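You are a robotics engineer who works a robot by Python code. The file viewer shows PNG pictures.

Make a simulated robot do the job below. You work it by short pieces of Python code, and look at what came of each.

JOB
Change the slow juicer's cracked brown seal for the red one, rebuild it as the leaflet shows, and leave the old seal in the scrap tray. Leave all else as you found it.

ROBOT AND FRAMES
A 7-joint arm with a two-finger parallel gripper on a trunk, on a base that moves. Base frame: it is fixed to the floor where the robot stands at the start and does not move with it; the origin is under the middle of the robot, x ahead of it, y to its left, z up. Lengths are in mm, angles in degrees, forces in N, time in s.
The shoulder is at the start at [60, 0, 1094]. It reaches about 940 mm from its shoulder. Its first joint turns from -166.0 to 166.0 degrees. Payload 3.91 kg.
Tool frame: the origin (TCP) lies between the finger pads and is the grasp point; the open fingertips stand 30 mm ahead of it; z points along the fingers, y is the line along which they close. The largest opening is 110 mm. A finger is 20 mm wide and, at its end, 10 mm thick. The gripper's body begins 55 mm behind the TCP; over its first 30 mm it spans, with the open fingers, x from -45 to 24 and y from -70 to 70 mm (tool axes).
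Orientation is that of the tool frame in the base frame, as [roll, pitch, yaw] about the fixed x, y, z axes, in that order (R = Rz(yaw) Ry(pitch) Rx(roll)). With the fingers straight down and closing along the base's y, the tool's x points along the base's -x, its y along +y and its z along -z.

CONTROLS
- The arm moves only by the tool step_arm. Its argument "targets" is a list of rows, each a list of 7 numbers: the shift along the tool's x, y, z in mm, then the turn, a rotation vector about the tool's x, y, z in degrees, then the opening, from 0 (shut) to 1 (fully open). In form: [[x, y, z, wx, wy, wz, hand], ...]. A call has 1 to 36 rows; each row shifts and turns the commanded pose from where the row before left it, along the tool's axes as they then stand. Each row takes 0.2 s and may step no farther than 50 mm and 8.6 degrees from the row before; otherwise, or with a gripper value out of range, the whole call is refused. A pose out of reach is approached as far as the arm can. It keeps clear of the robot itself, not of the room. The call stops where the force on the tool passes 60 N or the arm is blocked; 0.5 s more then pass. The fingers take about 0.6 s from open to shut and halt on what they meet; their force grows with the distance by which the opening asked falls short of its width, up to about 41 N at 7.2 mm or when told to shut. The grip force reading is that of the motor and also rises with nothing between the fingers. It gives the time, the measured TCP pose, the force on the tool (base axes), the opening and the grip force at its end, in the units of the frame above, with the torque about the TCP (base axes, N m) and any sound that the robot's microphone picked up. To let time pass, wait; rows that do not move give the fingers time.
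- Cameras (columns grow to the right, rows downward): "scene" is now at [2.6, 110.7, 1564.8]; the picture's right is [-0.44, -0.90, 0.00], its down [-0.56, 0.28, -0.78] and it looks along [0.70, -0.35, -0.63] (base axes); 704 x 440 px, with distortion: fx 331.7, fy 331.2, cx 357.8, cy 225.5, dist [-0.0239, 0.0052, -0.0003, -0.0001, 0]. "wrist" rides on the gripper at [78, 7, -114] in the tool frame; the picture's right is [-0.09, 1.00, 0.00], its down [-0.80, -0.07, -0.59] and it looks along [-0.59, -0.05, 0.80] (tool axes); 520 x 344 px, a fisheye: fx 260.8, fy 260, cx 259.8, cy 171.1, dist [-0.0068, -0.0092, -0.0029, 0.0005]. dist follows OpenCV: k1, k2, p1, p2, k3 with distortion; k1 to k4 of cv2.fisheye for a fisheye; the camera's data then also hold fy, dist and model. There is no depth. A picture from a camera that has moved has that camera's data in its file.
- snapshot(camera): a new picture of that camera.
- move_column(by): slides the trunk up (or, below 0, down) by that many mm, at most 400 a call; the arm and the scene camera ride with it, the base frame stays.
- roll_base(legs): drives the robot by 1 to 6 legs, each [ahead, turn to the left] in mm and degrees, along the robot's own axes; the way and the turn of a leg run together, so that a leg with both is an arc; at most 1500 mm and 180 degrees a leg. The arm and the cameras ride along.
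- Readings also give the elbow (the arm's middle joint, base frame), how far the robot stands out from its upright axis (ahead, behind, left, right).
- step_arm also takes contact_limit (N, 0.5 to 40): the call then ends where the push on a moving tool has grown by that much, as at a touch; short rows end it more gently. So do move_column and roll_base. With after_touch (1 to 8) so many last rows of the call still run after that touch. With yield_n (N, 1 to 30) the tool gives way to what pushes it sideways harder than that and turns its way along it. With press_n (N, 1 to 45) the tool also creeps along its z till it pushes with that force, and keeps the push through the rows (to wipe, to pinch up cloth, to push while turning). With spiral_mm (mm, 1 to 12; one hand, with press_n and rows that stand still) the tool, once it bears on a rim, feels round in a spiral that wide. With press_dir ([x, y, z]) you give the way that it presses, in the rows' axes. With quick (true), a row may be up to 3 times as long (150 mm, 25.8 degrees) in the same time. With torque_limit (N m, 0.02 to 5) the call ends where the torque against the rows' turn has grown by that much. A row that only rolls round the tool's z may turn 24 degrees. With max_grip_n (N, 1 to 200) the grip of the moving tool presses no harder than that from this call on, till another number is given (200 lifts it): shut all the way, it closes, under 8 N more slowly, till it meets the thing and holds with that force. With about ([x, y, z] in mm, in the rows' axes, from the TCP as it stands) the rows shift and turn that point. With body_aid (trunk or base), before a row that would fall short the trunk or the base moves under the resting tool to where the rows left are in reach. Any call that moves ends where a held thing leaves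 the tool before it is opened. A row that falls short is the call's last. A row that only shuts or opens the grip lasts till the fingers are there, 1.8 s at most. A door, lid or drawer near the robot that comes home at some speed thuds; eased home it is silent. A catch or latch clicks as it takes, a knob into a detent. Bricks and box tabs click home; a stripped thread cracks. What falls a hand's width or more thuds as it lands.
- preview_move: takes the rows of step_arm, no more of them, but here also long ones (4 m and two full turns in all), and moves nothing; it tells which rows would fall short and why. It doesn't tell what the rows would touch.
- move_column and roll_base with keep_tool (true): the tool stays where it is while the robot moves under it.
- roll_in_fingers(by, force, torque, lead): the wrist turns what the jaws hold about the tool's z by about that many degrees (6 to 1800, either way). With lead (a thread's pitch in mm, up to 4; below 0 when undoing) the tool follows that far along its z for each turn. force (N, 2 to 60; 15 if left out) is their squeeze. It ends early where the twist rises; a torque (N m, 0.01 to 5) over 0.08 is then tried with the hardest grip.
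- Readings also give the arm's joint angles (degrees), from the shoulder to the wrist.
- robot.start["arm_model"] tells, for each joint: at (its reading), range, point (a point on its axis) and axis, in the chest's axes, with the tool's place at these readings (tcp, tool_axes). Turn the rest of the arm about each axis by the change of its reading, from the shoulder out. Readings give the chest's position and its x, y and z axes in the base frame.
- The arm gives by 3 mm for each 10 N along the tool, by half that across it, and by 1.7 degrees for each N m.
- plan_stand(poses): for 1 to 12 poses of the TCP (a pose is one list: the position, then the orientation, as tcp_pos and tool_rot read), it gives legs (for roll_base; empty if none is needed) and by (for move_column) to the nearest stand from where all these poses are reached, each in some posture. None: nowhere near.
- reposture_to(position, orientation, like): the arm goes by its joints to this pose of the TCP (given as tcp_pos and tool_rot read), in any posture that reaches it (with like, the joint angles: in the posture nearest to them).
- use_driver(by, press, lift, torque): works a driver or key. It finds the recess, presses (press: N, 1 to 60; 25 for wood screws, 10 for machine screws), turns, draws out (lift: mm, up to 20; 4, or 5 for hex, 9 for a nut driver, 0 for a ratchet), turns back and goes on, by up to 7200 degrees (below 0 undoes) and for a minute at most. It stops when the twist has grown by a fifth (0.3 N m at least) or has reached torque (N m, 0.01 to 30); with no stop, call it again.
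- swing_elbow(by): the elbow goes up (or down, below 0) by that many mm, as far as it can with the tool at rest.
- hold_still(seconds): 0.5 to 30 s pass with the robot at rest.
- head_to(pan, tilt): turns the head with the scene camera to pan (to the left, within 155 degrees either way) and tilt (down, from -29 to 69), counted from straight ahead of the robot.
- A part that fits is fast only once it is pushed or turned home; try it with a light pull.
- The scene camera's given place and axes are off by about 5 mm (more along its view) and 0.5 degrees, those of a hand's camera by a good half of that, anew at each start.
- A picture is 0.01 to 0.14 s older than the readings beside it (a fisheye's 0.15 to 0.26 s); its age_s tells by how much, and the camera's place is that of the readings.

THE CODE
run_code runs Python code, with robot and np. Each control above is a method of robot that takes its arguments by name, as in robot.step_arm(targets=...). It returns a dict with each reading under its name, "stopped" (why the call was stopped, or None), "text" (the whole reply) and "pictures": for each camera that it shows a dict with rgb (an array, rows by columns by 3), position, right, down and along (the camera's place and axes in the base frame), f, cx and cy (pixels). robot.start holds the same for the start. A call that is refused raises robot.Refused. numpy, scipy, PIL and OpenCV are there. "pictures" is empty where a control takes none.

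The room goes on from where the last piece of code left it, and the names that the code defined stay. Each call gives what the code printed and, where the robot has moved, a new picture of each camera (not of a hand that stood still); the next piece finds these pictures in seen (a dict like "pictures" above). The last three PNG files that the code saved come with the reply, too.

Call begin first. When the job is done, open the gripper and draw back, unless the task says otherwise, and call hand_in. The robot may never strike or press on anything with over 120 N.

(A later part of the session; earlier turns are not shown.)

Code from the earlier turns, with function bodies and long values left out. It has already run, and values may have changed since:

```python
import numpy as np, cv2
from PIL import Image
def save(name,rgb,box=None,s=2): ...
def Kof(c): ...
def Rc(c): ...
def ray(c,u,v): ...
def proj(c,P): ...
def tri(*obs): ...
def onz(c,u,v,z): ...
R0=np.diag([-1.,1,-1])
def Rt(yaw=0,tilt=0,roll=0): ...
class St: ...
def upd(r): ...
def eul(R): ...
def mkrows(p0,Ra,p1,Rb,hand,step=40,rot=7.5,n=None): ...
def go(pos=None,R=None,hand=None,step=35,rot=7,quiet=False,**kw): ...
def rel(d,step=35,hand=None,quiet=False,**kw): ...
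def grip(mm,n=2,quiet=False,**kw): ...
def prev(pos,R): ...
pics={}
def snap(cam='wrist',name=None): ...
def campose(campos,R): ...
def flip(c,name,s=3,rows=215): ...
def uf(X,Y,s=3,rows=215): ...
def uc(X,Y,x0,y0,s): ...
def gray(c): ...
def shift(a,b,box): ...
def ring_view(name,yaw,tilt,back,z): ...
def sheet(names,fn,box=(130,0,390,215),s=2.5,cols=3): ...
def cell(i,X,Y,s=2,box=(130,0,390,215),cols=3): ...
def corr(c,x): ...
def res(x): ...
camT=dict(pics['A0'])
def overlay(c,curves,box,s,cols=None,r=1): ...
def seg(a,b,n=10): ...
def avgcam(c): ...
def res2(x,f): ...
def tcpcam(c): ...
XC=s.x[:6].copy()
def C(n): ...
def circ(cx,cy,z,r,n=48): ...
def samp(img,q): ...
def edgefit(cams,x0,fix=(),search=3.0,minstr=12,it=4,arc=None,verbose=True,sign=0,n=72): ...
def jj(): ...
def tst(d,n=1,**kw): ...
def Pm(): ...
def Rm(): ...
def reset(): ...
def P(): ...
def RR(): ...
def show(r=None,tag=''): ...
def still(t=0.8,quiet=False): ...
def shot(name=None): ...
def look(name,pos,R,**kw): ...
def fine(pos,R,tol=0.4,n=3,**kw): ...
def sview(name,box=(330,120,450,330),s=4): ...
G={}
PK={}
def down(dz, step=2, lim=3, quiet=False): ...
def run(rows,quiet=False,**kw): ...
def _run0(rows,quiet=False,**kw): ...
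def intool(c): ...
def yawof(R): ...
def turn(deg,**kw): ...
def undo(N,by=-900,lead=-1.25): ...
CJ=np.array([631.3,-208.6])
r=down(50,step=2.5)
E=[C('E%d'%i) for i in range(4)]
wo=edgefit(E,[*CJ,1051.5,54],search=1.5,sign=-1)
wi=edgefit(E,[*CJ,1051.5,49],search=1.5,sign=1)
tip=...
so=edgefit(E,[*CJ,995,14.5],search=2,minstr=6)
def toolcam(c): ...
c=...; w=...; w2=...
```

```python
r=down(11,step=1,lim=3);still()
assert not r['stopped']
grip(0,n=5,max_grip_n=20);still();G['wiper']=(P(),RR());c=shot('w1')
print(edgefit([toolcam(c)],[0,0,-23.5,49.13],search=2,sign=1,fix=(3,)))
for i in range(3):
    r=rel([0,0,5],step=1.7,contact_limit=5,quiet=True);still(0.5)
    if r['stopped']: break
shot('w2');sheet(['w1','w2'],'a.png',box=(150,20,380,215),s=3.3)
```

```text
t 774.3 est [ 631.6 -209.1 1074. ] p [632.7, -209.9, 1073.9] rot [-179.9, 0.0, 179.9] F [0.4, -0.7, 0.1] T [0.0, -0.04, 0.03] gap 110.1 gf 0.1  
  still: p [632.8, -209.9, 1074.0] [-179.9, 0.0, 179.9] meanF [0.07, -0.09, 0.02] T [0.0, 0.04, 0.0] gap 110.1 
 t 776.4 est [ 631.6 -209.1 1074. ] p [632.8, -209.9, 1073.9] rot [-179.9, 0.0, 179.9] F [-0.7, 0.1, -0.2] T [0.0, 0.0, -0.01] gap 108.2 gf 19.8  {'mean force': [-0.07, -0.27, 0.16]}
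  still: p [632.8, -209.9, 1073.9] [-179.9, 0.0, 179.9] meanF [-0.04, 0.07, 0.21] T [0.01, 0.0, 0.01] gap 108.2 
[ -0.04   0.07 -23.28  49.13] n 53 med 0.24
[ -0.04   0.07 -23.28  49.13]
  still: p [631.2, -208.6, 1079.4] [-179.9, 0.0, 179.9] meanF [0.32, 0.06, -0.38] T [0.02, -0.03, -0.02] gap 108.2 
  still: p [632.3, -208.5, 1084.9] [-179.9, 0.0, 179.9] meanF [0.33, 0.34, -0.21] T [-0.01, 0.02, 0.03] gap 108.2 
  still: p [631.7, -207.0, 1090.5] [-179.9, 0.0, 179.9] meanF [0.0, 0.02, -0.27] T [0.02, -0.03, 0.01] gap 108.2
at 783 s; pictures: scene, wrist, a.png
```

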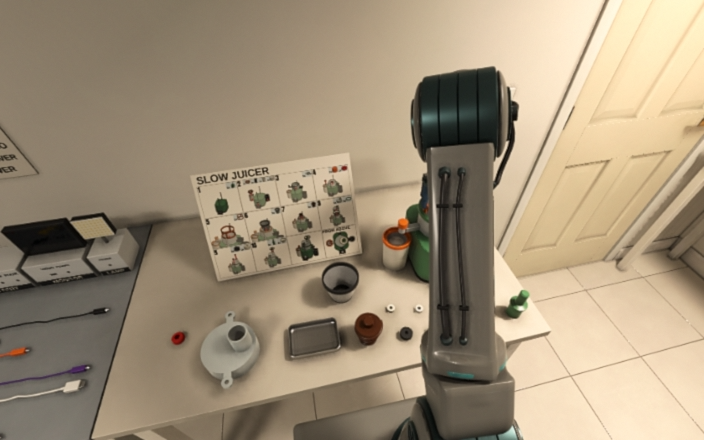

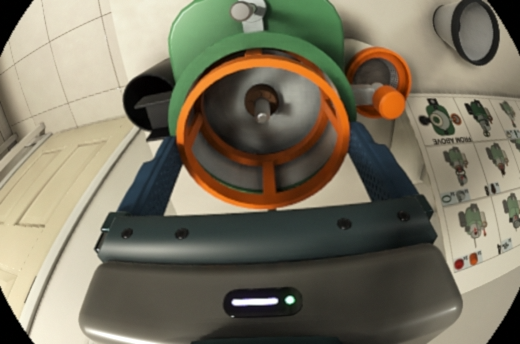

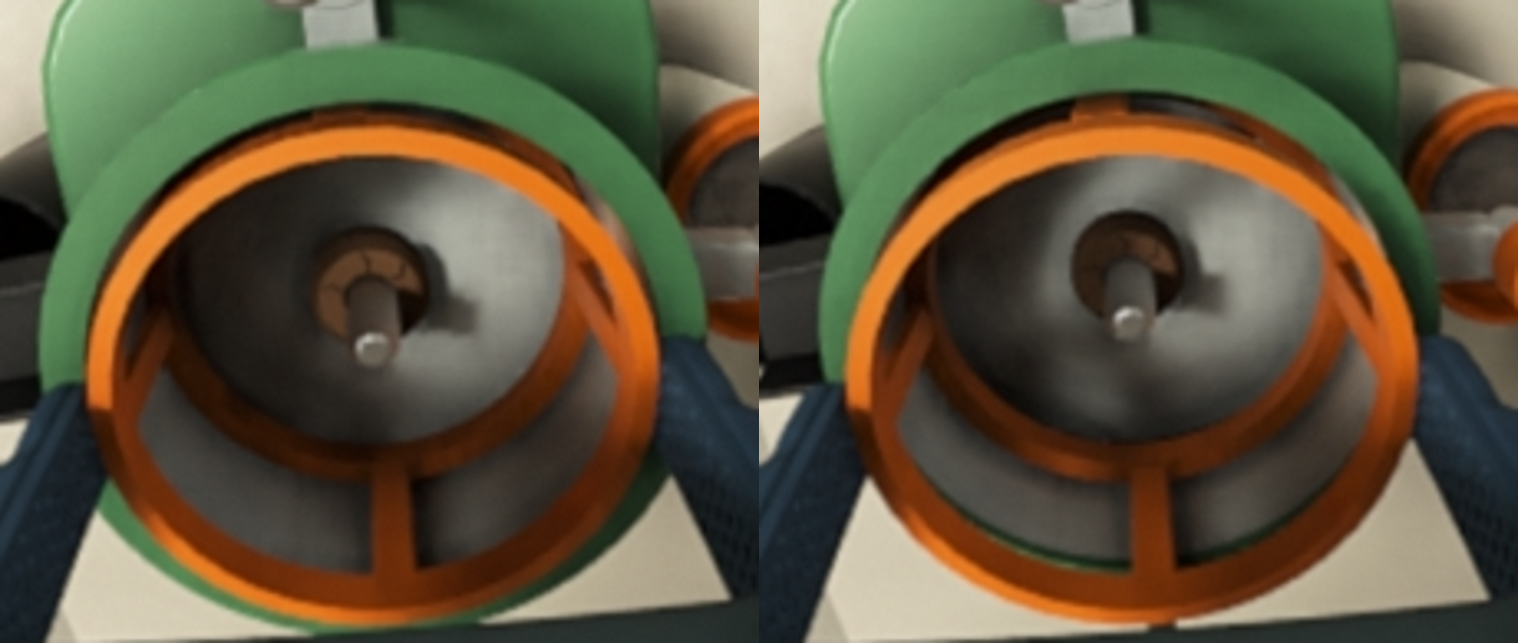

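```python
r=rel([0,0,55],step=3,contact_limit=4);shot('w3');assert not r['stopped']
r=rel([0,0,85],step=10,contact_limit=5);shot('w4');assert not r['stopped']
go([560,100,1230],Rt(),quiet=True,step=25);go([560,245,1130],Rt(),quiet=True,step=25);fine([560,245,965],Rt(),step=20);jj()
r=down(40,step=2);still();assert r['stopped']
PK['wiper']=(P(),RR());shot('w5');grip(110,n=4);shot('pk_wiper')
r=rel([0,0,12],step=1.5,contact_limit=3);shot('w6')
sheet(['w3','w5','pk_wiper','w6'],'a.png',box=(150,20,380,215),s=3,cols=2)
```

```text
t 787.0 est [ 631.7 -208.4 1144.3] p [631.9, -207.2, 1143.7] rot [-179.9, 0.0, 179.9] F [-0.2, 0.2, -1.1] T [-0.01, -0.01, 0.01] gap 108.2 gf 19.3  
 t 791.4 est [ 631.6 -208.2 1229.5] p [631.2, -207.2, 1230.1] rot [-179.9, 0.0, 179.9] F [-0.2, 0.7, 0.3] T [-0.01, 0.03, 0.01] gap 108.2 gf 20.0  
J [-35.2, 40.1, -9.2, 103.7, 10.2, 36.9, 20.1] elbow [338.8, 155.0, 1428.2] trunk [-605.0, 5.0]
  TOUCH t 805.2 est [560.  245.  940.2] p [559.8, 245.0, 940.2] [179.8, 0.0, 179.9] F [0.0, 1.1, 0.5] T [-0.04, -0.01, 0.01] gap 108.2 
  still: p [559.8, 245.0, 940.2] [179.8, 0.0, 179.9] meanF [0.08, 0.34, 0.47] T [-0.03, 0.0, -0.02] gap 108.2 
 t 807.5 est [560.  245.  940.2] p [559.9, 245.1, 940.1] rot [179.8, 0.0, 179.9] F [1.0, -0.4, 0.1] T [-0.03, 0.0, 0.01] gap 110.0 gf 0.1  {'mean force': [-0.17, -0.09, 0.01]}
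 t 809.9 est [559.7 245.3 951.9] p [559.2, 245.9, 951.3] rot [179.8, 0.0, 179.9] F [-0.2, -0.6, 0.3] T [0.0, 0.04, 0.04] gap 110.0 gf 0.1
at 810 s; pictures: scene, wrist, a.png
```

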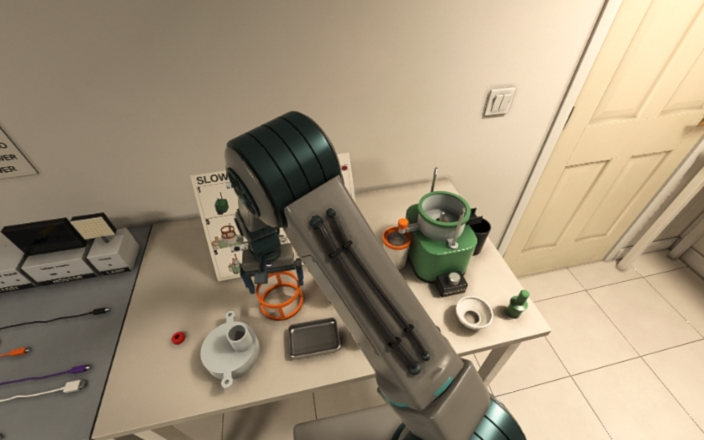

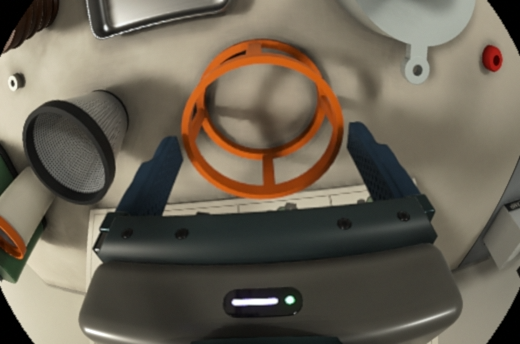

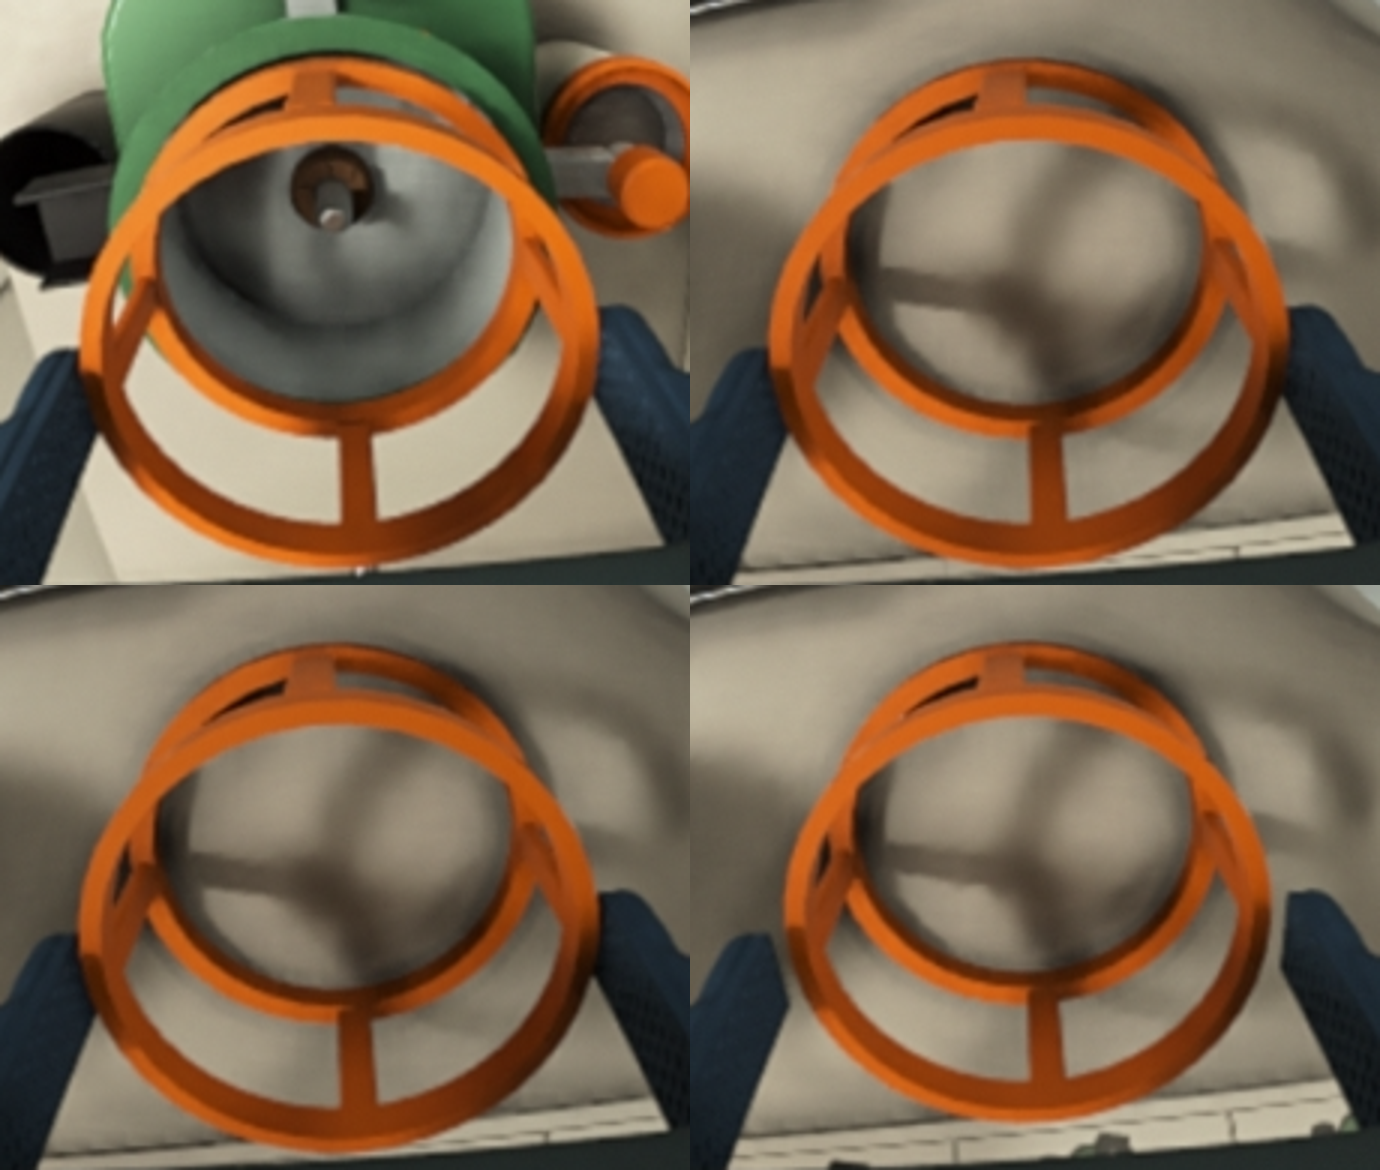

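```python
rel([0,0,40],step=10,quiet=True)
go([540,200,1190],Rt(),quiet=True);go([600,-180,1190],Rt(-35),hand=44/110,quiet=True)
RS=Rt(-35)
fine([*CJ,1160],RS);shot('o0');jj()
r=fine([*CJ,1065],RS,step=10,contact_limit=4);shot('o1');show()
r=fine([*CJ,1035],RS,step=5,contact_limit=3);shot('o2');show()
sheet(['o0','o1','o2'],'a.png',box=(210,60,320,190),s=4.7)
```

```text
J [2.9, 33.0, -28.5, 82.8, 16.2, 68.5, 1.5] elbow [342.3, -30.1, 1461.3] trunk [-606.0, 4.0]
 t 825.1 est [ 631.3 -208.6 1065. ] p [632.9, -208.6, 1067.2] rot [180.0, -0.1, 145.0] F [0.5, -0.7, 0.5] T [0.01, -0.01, -0.01] gap 44.1 gf 0.0  
 t 827.2 est [ 631.3 -208.3 1035.2] p [631.2, -207.5, 1035.9] rot [180.0, -0.2, 145.0] F [0.7, -0.2, 0.3] T [-0.01, -0.01, 0.01] gap 44.1 gf 0.1
at 828 s; pictures: scene, wrist, a.png
```

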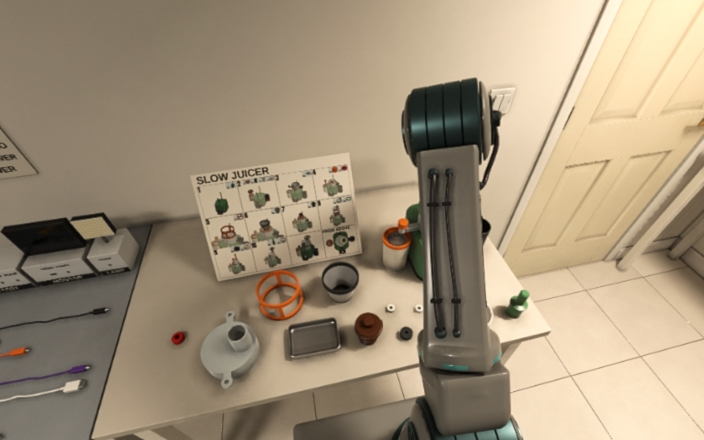

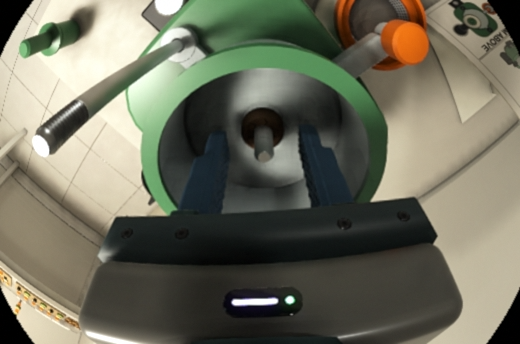

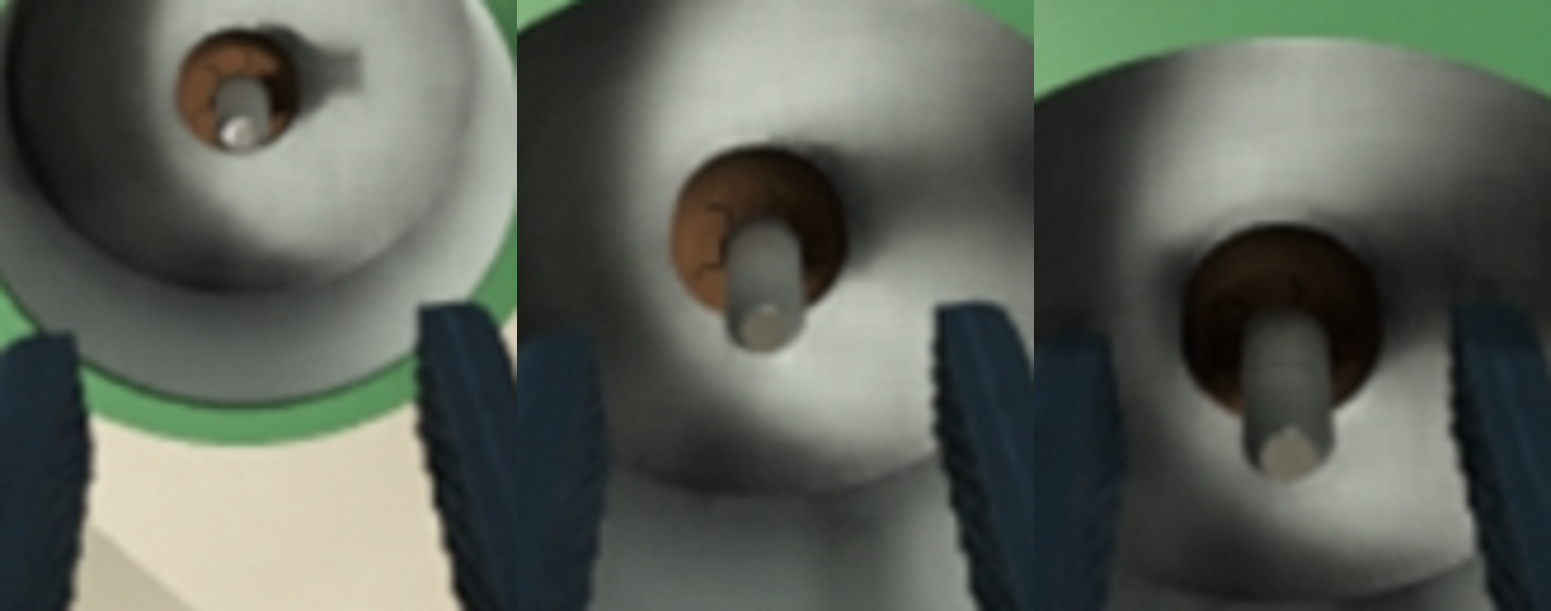

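```python
r=fine([*CJ,1016],RS,step=2,contact_limit=3);show();shot('o3')
grip(0,n=6,max_grip_n=20);still();G['seal']=(P(),RR());shot('o4')
for i in range(3):
    r=rel([0,0,4],step=1.4,contact_limit=10,quiet=True);still(0.5)
    if r['stopped']: break
shot('o5');sheet(['o3','o4','o5'],'a.png',box=(210,80,320,200),s=4.7)
```

```text
t 830.1 est [ 631.3 -208.4 1016.1] p [631.1, -207.6, 1016.7] rot [180.0, -0.2, 145.0] F [0.8, -0.4, 0.0] T [-0.05, 0.04, 0.0] gap 44.1 gf 0.1  
 t 832.5 est [ 631.3 -208.4 1016.1] p [631.3, -207.7, 1016.8] rot [180.0, -0.1, 145.0] F [0.7, 1.1, 0.0] T [-0.01, 0.0, 0.0] gap 29.2 gf 17.7  {'mean force': [-0.09, 0.1, 0.11]}
  still: p [631.3, -207.7, 1016.8] [180.0, -0.1, 145.0] meanF [-0.2, -0.37, 0.27] T [0.0, 0.0, 0.01] gap 29.2 
  still: p [631.8, -207.0, 1020.0] [-180.0, -0.2, 145.0] meanF [-1.58, 0.21, -0.55] T [-0.01, 0.02, 0.0] gap 29.2 
  still: p [631.3, -207.8, 1024.5] [-180.0, -0.2, 145.0] meanF [-0.46, 0.05, -0.67] T [0.0, 0.02, 0.0] gap 29.2 
  still: p [632.9, -209.5, 1029.1] [-180.0, -0.1, 145.0] meanF [-0.04, -0.02, -0.26] T [0.03, 0.0, 0.01] gap 29.2
at 839 s; pictures: scene, wrist, a.png
```

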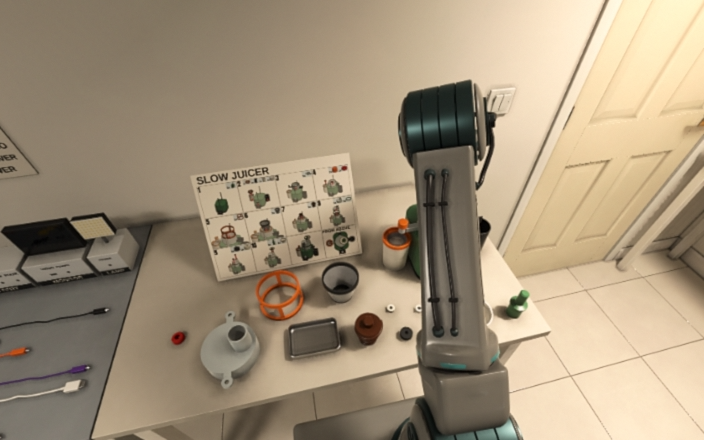

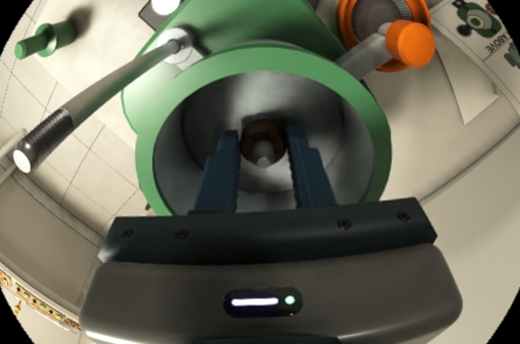

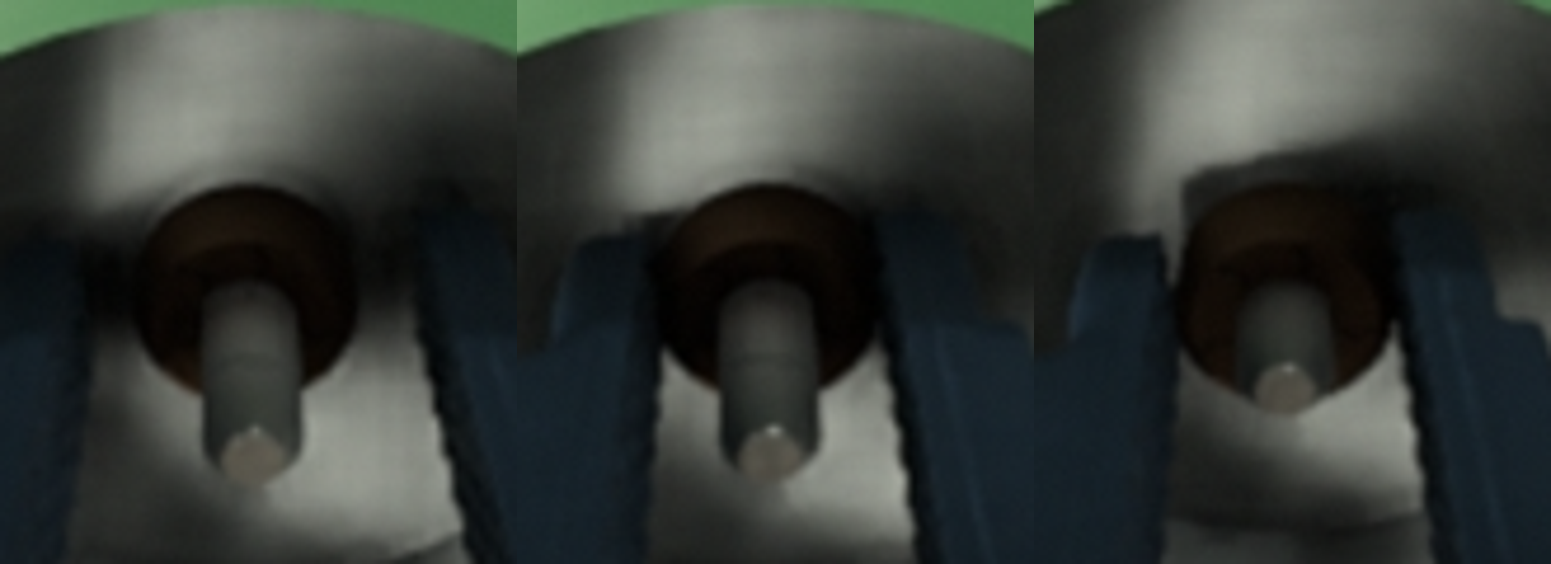

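```python
r=go([*CJ,1062],RS,step=2.5,contact_limit=8);assert not r['stopped'];shot('o6')
r=go([*CJ,1180],RS,step=12,contact_limit=6);assert not r['stopped'];shot('o7')
go([520,60,1170],Rt(),quiet=True);go([436,173,1030],Rt(),quiet=True);shot('o8')
fine([436,173,905],Rt(),step=20);jj()
r=down(28,step=1.5);still();assert r['stopped']
grip(46,n=4,quiet=True);rel([0,0,50],step=10,quiet=True);shot('o9')
sheet(['o6','o7'],'a.png',box=(210,60,320,200),s=4.7)
```

```text
t 842.0 est [ 631.2 -208.5 1061.8] p [630.5, -207.8, 1060.3] rot [-180.0, -0.1, 145.0] F [-1.1, 0.5, -0.1] T [0.0, -0.01, 0.0] gap 29.2 gf 17.4  
 t 847.6 est [ 631.8 -208.3 1180.4] p [633.5, -207.2, 1181.5] rot [-180.0, -0.1, 145.0] F [0.2, -0.5, 0.6] T [0.04, -0.03, 0.0] gap 29.2 gf 17.8  
J [-32.0, 36.3, -4.3, 131.3, 11.2, 12.7, 17.5] elbow [326.6, 134.9, 1445.9] trunk [-606.0, 4.0]
  TOUCH t 859.8 est [436.  173.  887.3] p [437.3, 173.5, 887.3] [-179.9, 0.1, -179.9] F [0.3, 0.2, 0.8] T [0.04, -0.01, 0.02] gap 29.2 
  still: p [437.6, 173.6, 887.3] [-179.9, 0.2, -179.9] meanF [0.12, -0.08, 0.49] T [0.01, -0.02, 0.04] gap 29.2
at 864 s; pictures: scene, wrist, a.png
```

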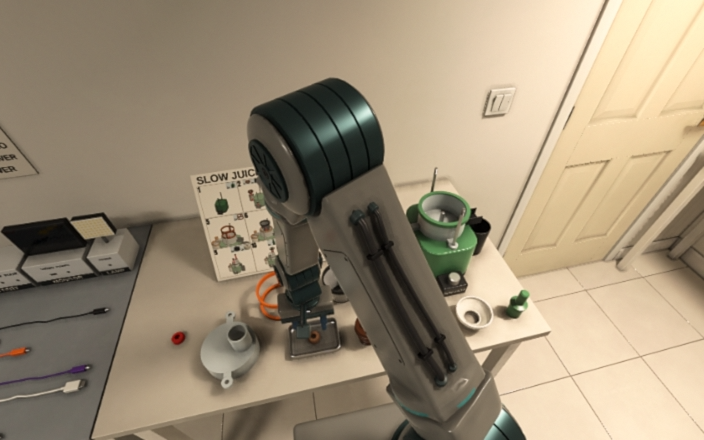

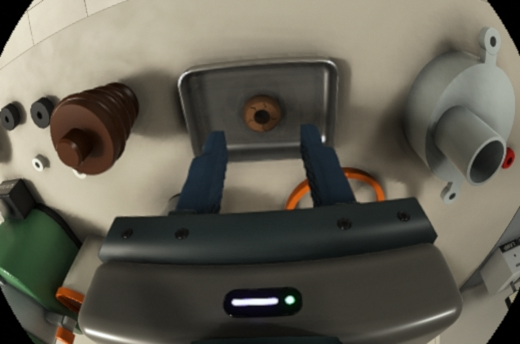

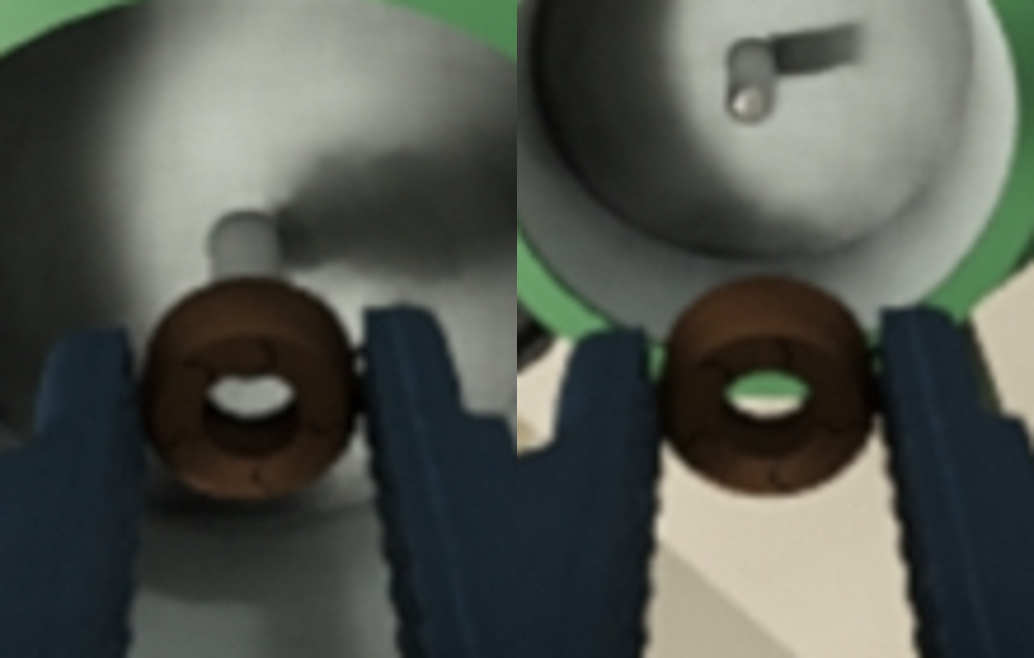

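```python
go([436,173,1050],Rt(),quiet=True);go([505,501.5,1040],Rt(),hand=44/110,quiet=True)
fine([505,501.5,920],Rt(),step=20);jj()
fine([505,501.5,895],Rt(),step=6,contact_limit=3);c=shot('r0')
h=edgefit([toolcam(c)],[0,0,861.8-P()[2],6.25],search=3,sign=1,fix=(2,))
r=fine([505+h[0]*.6,501.5+h[1]*.6,882.5],Rt(),step=2,contact_limit=3);c=shot('r1');show()
h=edgefit([toolcam(c)],[0,0,-20.7,6.25],search=3,sign=1,fix=(2,))
sheet(['o6','r0','r1'],'a.png',box=(210,80,320,200),s=4.7)
```

```text
large innovation [ 1.7 -3.1  1.9]
J [-54.6, 59.6, -5.0, 70.5, 5.4, 50.3, 48.5] elbow [314.1, 283.0, 1318.3] trunk [-606.0, 4.0]
[ -0.26   0.23 -33.2    6.34] n 72 med 0.21
 t 876.9 est [504.9 501.6 882.6] p [504.9, 501.6, 883.1] rot [-179.7, 0.0, -179.9] F [0.1, 0.5, -0.4] T [0.0, -0.03, 0.01] gap 44.1 gf 0.0  
[  0.39   0.95 -20.7    6.36] n 72 med 0.23
at 877 s; pictures: scene, wrist, a.png
```

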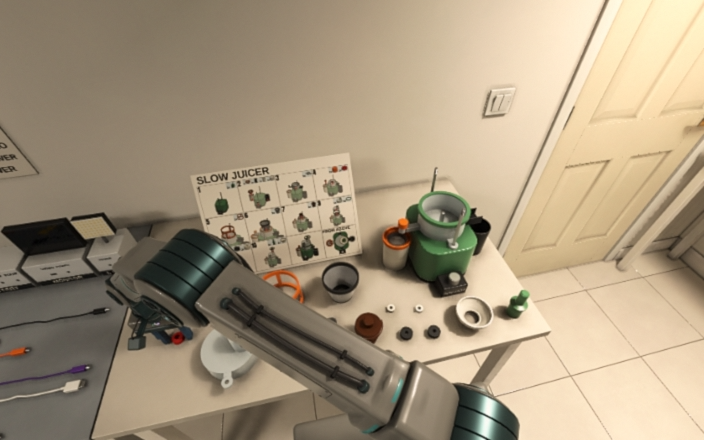

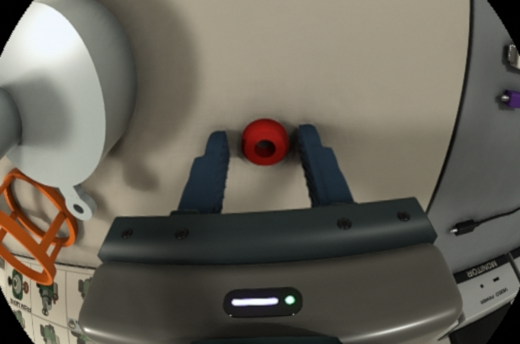

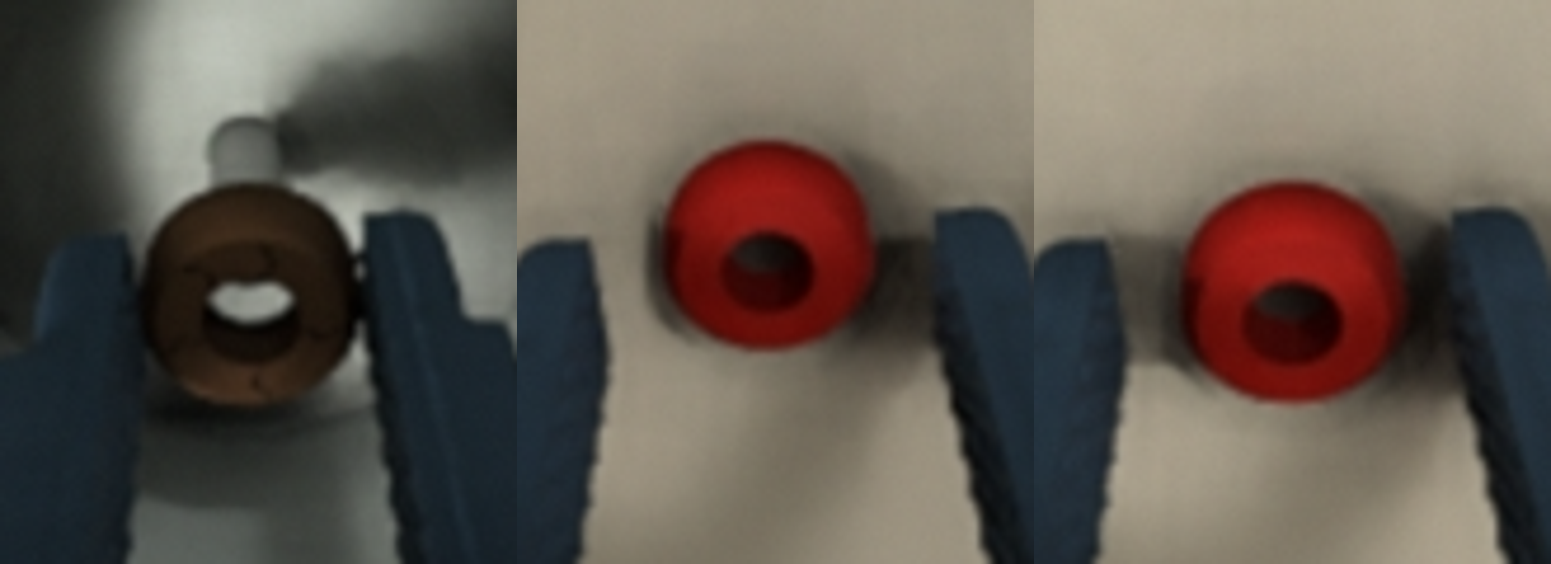

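```python
grip(0,n=6,max_grip_n=25);still();c=shot('r2')
h=edgefit([toolcam(c)],[0,0,-20.7,6.25],search=3,sign=1,fix=(2,))
rel([0,0,30],step=8,quiet=True);go([500,490,1060],Rt(),quiet=True,step=25)
go([500,200,1190],Rt(),quiet=True,step=25);go([600,-180,1190],RS,quiet=True,step=25)
fine([*CJ,1160],RS);jj()
r=fine([*CJ,1062],RS,step=8,contact_limit=3);c=shot('r3');show()
def ringfit(c,z,verbose=False):
    t=toolcam(c)
    a=edgefit([t],[0,0,1043-z,56.6],search=3,fix=(3,),arc=(-0.2,1),verbose=verbose,n=144,sign=1)
    return a[:3]
for n,z in (('o1',1065),('o2',1035),('o4',1016),('o5',1028),('o6',1062),('r3',1062)): print(n,ringfit(pics[n],z))
h=edgefit([toolcam(c)],[0,0,-20.7,6.25],search=3,fix=(2,))
sheet(['o6','r3'],'a.png',box=(210,60,320,200),s=6)
```

```text
t 879.6 est [504.9 501.6 882.6] p [505.4, 501.2, 883.5] rot [180.0, -0.1, 180.0] F [0.5, -0.5, 0.5] T [-0.04, 0.02, -0.01] gap 28.9 gf 24.9  {'mean force': [0.03, -0.13, 0.25]}
  still: p [505.4, 501.2, 883.5] [180.0, -0.1, -179.9] meanF [0.39, -0.3, 0.86] T [-0.01, -0.04, -0.02] gap 28.9 
[  0.36   0.11 -20.7    6.5 ] n 29 med 0.22
J [2.6, 32.9, -29.1, 83.3, 16.6, 68.0, 0.9] elbow [345.2, -27.6, 1460.2] trunk [-606.0, 4.0]
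 t 898.4 est [ 631.3 -208.6 1062. ] p [631.5, -208.4, 1061.2] rot [179.9, 0.1, 145.0] F [-0.3, 0.0, 0.0] T [0.0, -0.01, 0.03] gap 28.9 gf 23.9  
o1 [ -1.03  -0.02 -23.28]
o2 [0.85 0.39 6.86]
o4 [ 0.8   0.13 25.79]
o5 [ 0.27  0.07 13.88]
o6 [  0.92   0.12 -18.54]
r3 [  0.23   0.08 -18.41]
[  0.01   0.11 -20.7    6.41] n 53 med 0.25
at 899 s; pictures: scene, wrist, a.png
```

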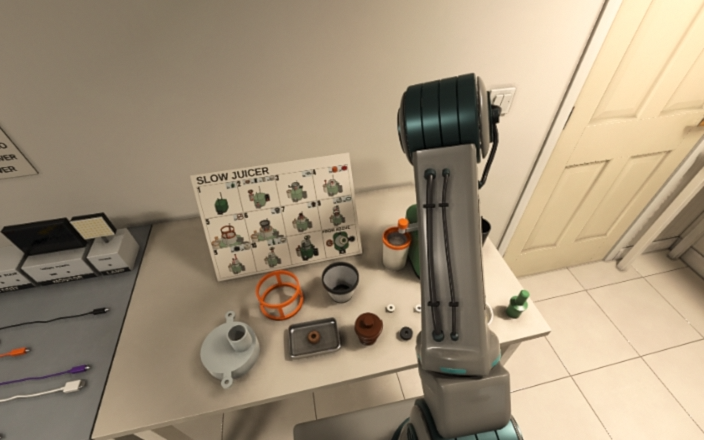

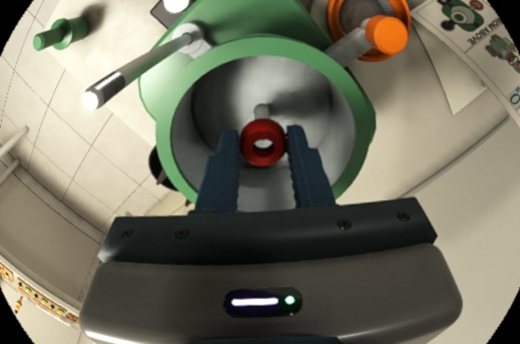

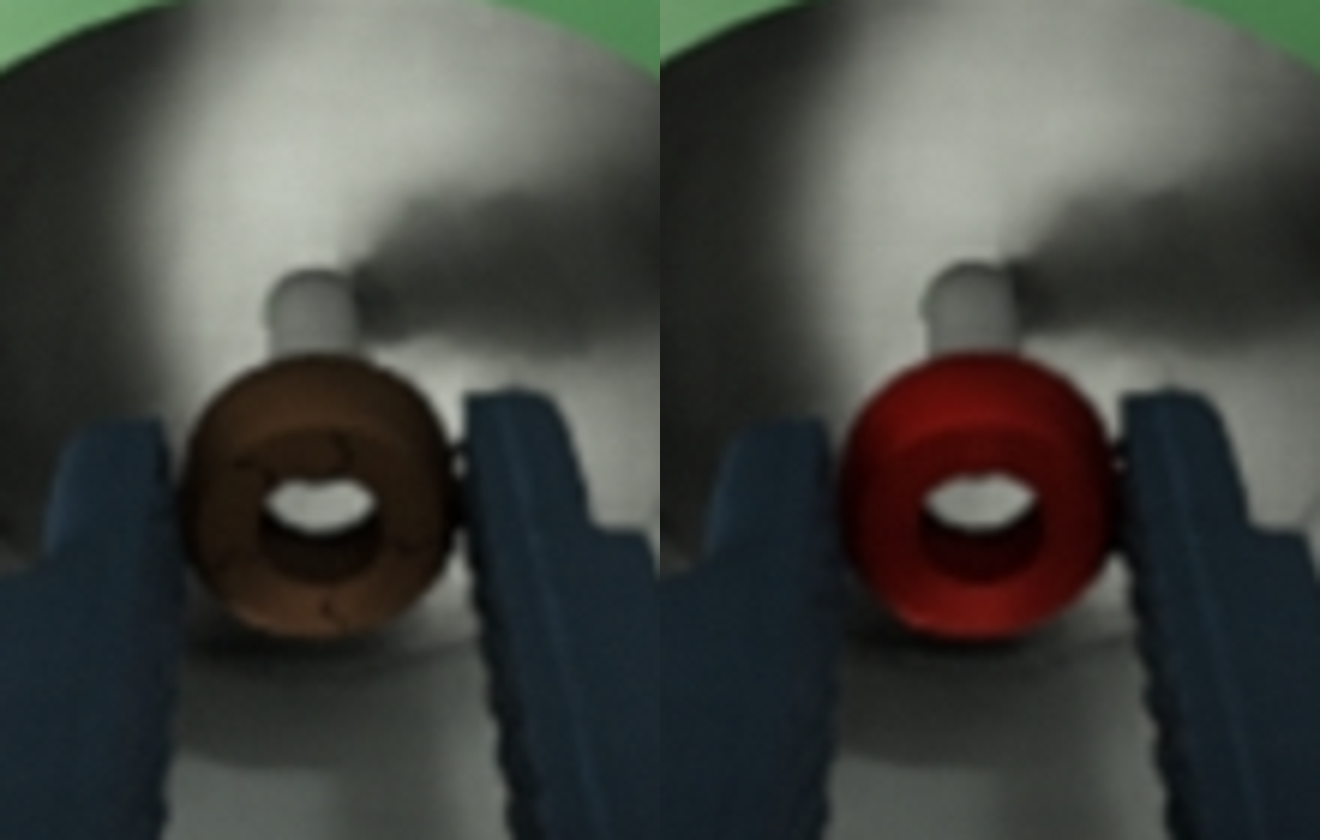

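```python
r=down(20,step=1,lim=4);still();shot('r4')
if not r['stopped']:
    r=down(30,step=1.5,lim=5);still()
shot('r5');sheet(['r4','r5','o4'],'a.png',box=(210,80,320,200),s=4.7)
print(ringfit(pics['r5'],P()[2]))
```

```text
t 903.2 est [ 631.4 -208.7 1042.4] p [631.5, -209.1, 1043.6] rot [-180.0, 0.1, 145.0] F [0.2, 0.2, -0.1] T [0.0, 0.02, -0.03] gap 28.9 gf 24.1  
  still: p [631.5, -209.0, 1043.6] [-180.0, 0.1, 145.0] meanF [-0.11, 0.31, -0.34] T [-0.01, 0.02, -0.01] gap 28.9 
  TOUCH t 909.2 est [ 631.4 -208.7 1015.3] p [631.9, -208.1, 1015.3] [179.7, 0.0, 145.0] F [0.1, 1.3, 1.4] T [0.0, 0.01, 0.04] gap 28.9 
  still: p [632.0, -208.1, 1015.3] [179.7, -0.1, 145.0] meanF [-0.04, -0.07, 0.54] T [0.01, 0.02, -0.05] gap 28.9 
[ 0.2   0.36 26.7 ]
at 911 s; pictures: scene, wrist, a.png
```

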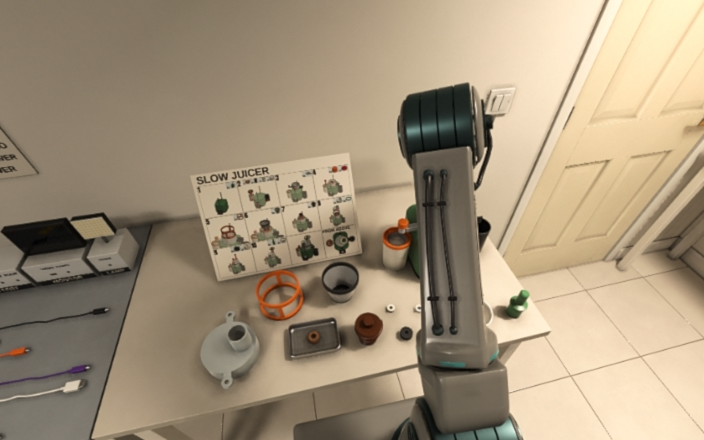

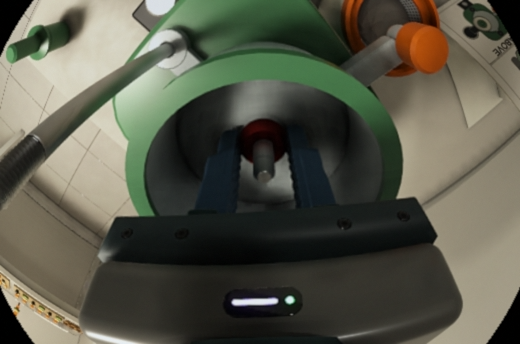

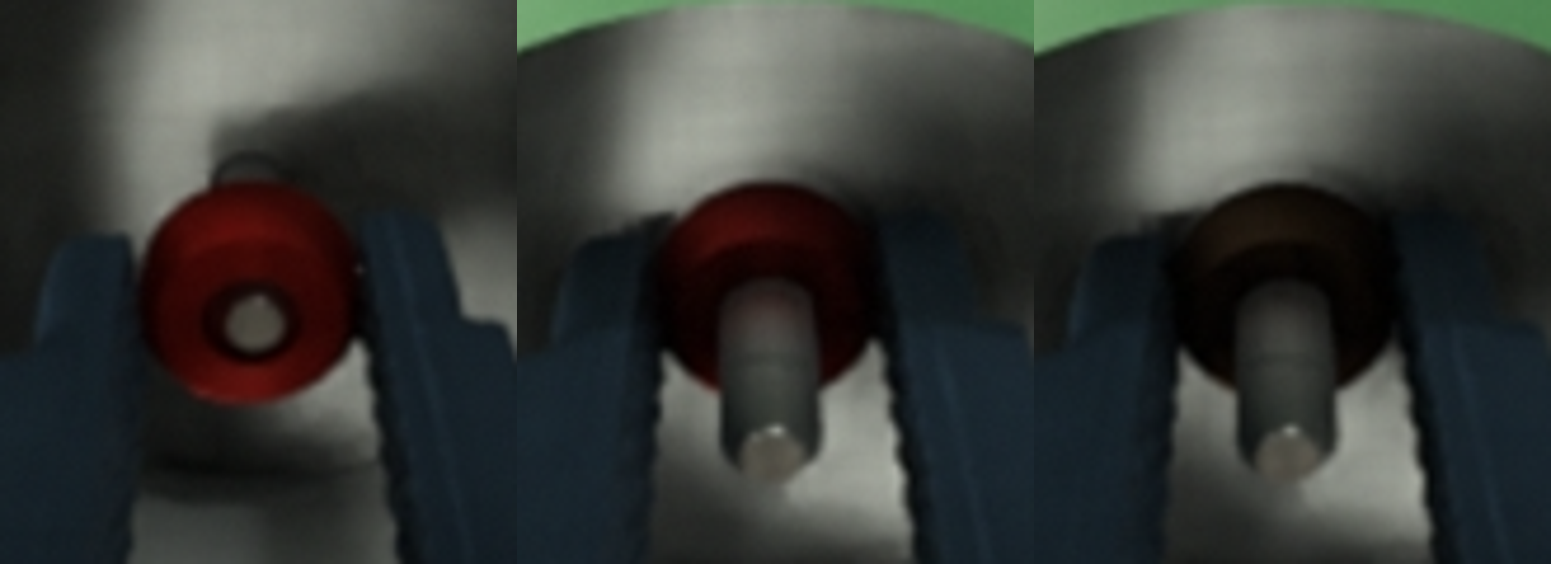

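```python
grip(44,n=3,quiet=True)
r=go([*CJ,1065],RS,step=5,contact_limit=4,quiet=True);shot('r6')
go([*CJ,1185],RS,step=15,quiet=True)
go([560,100,1190],Rt(),hand=1,quiet=True);go([560,245,1050],Rt(),quiet=True)
fine([560,245,975],Rt(),step=15);fine([560,245,952],Rt(),step=5,contact_limit=3)
def wfit(c,z=-34):
    w=edgefit([toolcam(c)],[0,0,z,54],search=3,fix=(3,),verbose=False,arc=(-1,0.3));w2=edgefit([toolcam(c)],[0,0,z,49.13],search=3,fix=(3,),verbose=False,arc=(-0.2,1));return w,w2
print(wfit(pics['w6'],-35),wfit(pics['w0'],-34.5),wfit(pics['w5'],-23.3))
c=shot('x0');w,w2=wfit(c,-35);print(w,w2)
a=overlay(toolcam(c),[circ(*w),circ(*w2)],(150,20,380,215),4)
Image.fromarray(a).save('a.png');sheet(['o1','r6'],'b.png',box=(210,60,320,190),s=4.7)
```

```text
(array([  1.43,  -0.23, -36.36,  54.  ]), array([  0.66,   0.2 , -34.35,  49.13])) (array([ -0.27,   0.11, -34.79,  54.  ]), array([ -0.61,   0.06, -34.02,  49.13])) (array([  0.08,   0.06, -23.94,  54.  ]), array([ -0.33,   0.22, -22.45,  49.13]))
[  0.78  -0.2  -36.58  54.  ] [ -0.05   0.06 -34.71  49.13]
at 928 s; pictures: scene, wrist, a.png, b.png
```

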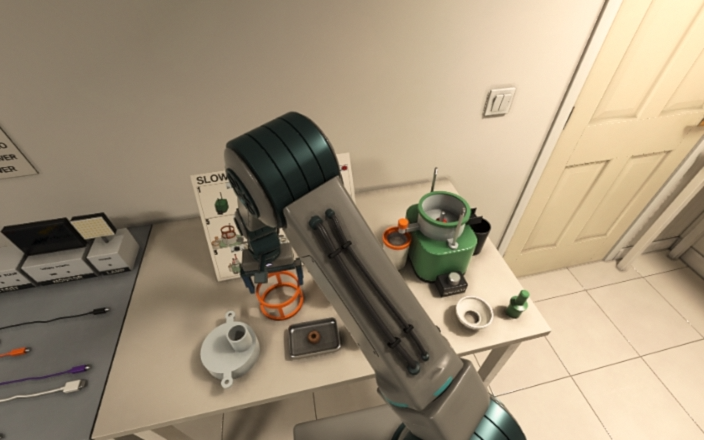

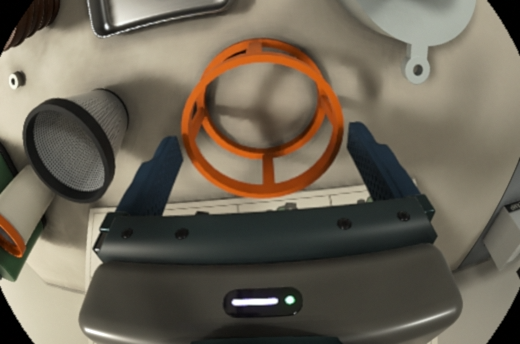

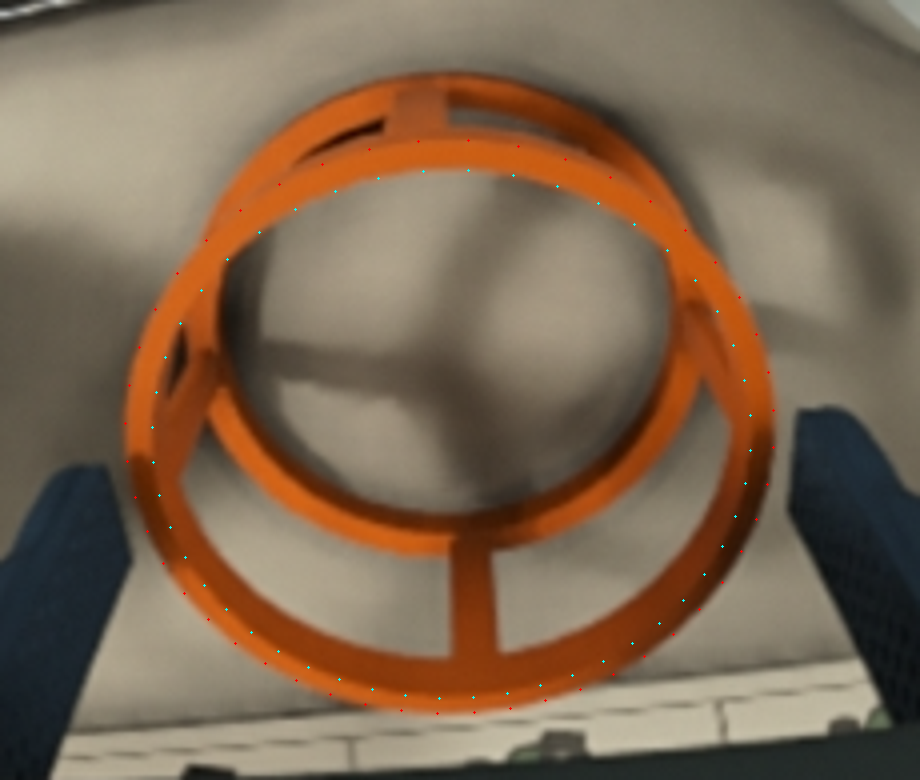

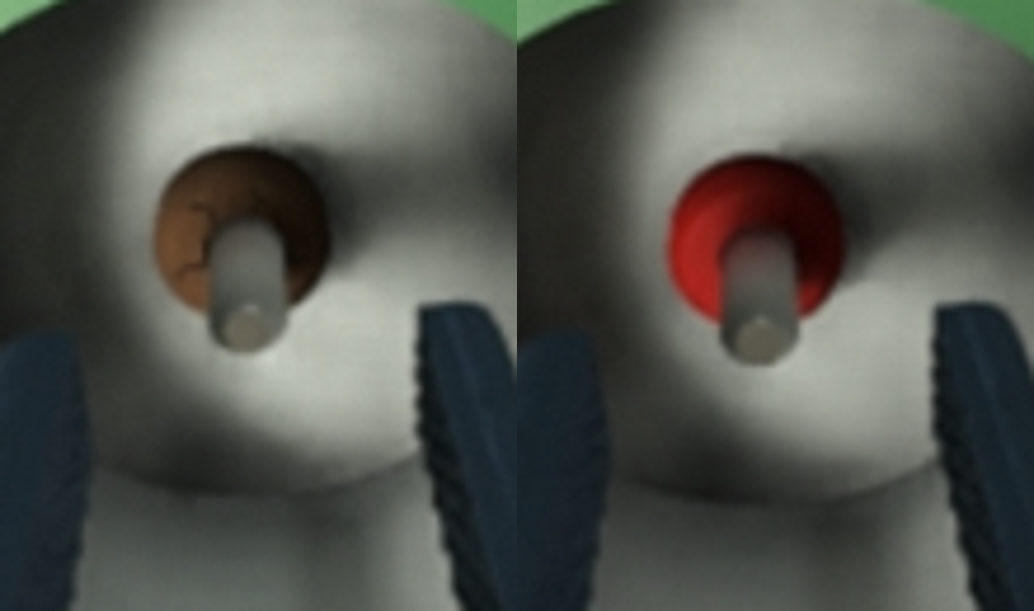

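```python
r=down(11.6,step=1,lim=2.5);assert not r['stopped']
grip(0,n=5,max_grip_n=20);still();c=shot('x1');print(wfit(c,-23.3))
rel([0,0,30],step=8,quiet=True);go([560,245,1130],Rt(),quiet=True,step=25);go([560,100,1230],Rt(),quiet=True,step=25)
go([*CJ,1230],Rt(),quiet=True,step=25);fine([*CJ,1225],Rt());shot('x2')
r=fine([*CJ,1144.3],Rt(),step=8,contact_limit=3);c=shot('x3');show();print(wfit(c,-23.3))
sheet(['w3','x3'],'a.png',box=(150,0,380,215),s=3.3)
```

```text
t 930.5 est [560.7 245.2 940.3] p [562.6, 245.6, 939.3] rot [-179.9, -0.1, -179.9] F [0.2, 0.4, 0.3] T [0.03, 0.01, -0.01] gap 109.8 gf 0.1  
 t 931.9 est [560.7 245.2 940.3] p [562.5, 245.1, 939.3] rot [-179.9, -0.1, -179.9] F [0.2, 1.2, 1.1] T [0.06, 0.05, 0.03] gap 108.3 gf 19.6  {'mean force': [-0.15, 0.0, 0.51]}
  still: p [562.5, 245.2, 939.3] [-179.9, -0.1, -179.9] meanF [0.18, -0.12, 0.54] T [-0.05, 0.03, 0.0] gap 108.3 
(array([ -1.57,   0.1 , -23.48,  54.  ]), array([ -1.92,   0.13, -22.35,  49.13]))
  large innovation [ 2.6 -2.5 -3.9]
  large innovation [-2.   2.7  3.8]
 t 949.5 est [ 631.3 -208.6 1144.3] p [631.8, -207.3, 1145.6] rot [-179.9, -0.1, -179.9] F [-0.3, 0.1, -1.1] T [0.0, -0.02, -0.02] gap 108.3 gf 19.8  
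(array([ -1.64,   0.14, -23.42,  54.  ]), array([ -1.91,   0.11, -22.05,  49.13]))
at 950 s; pictures: scene, wrist, a.png
```

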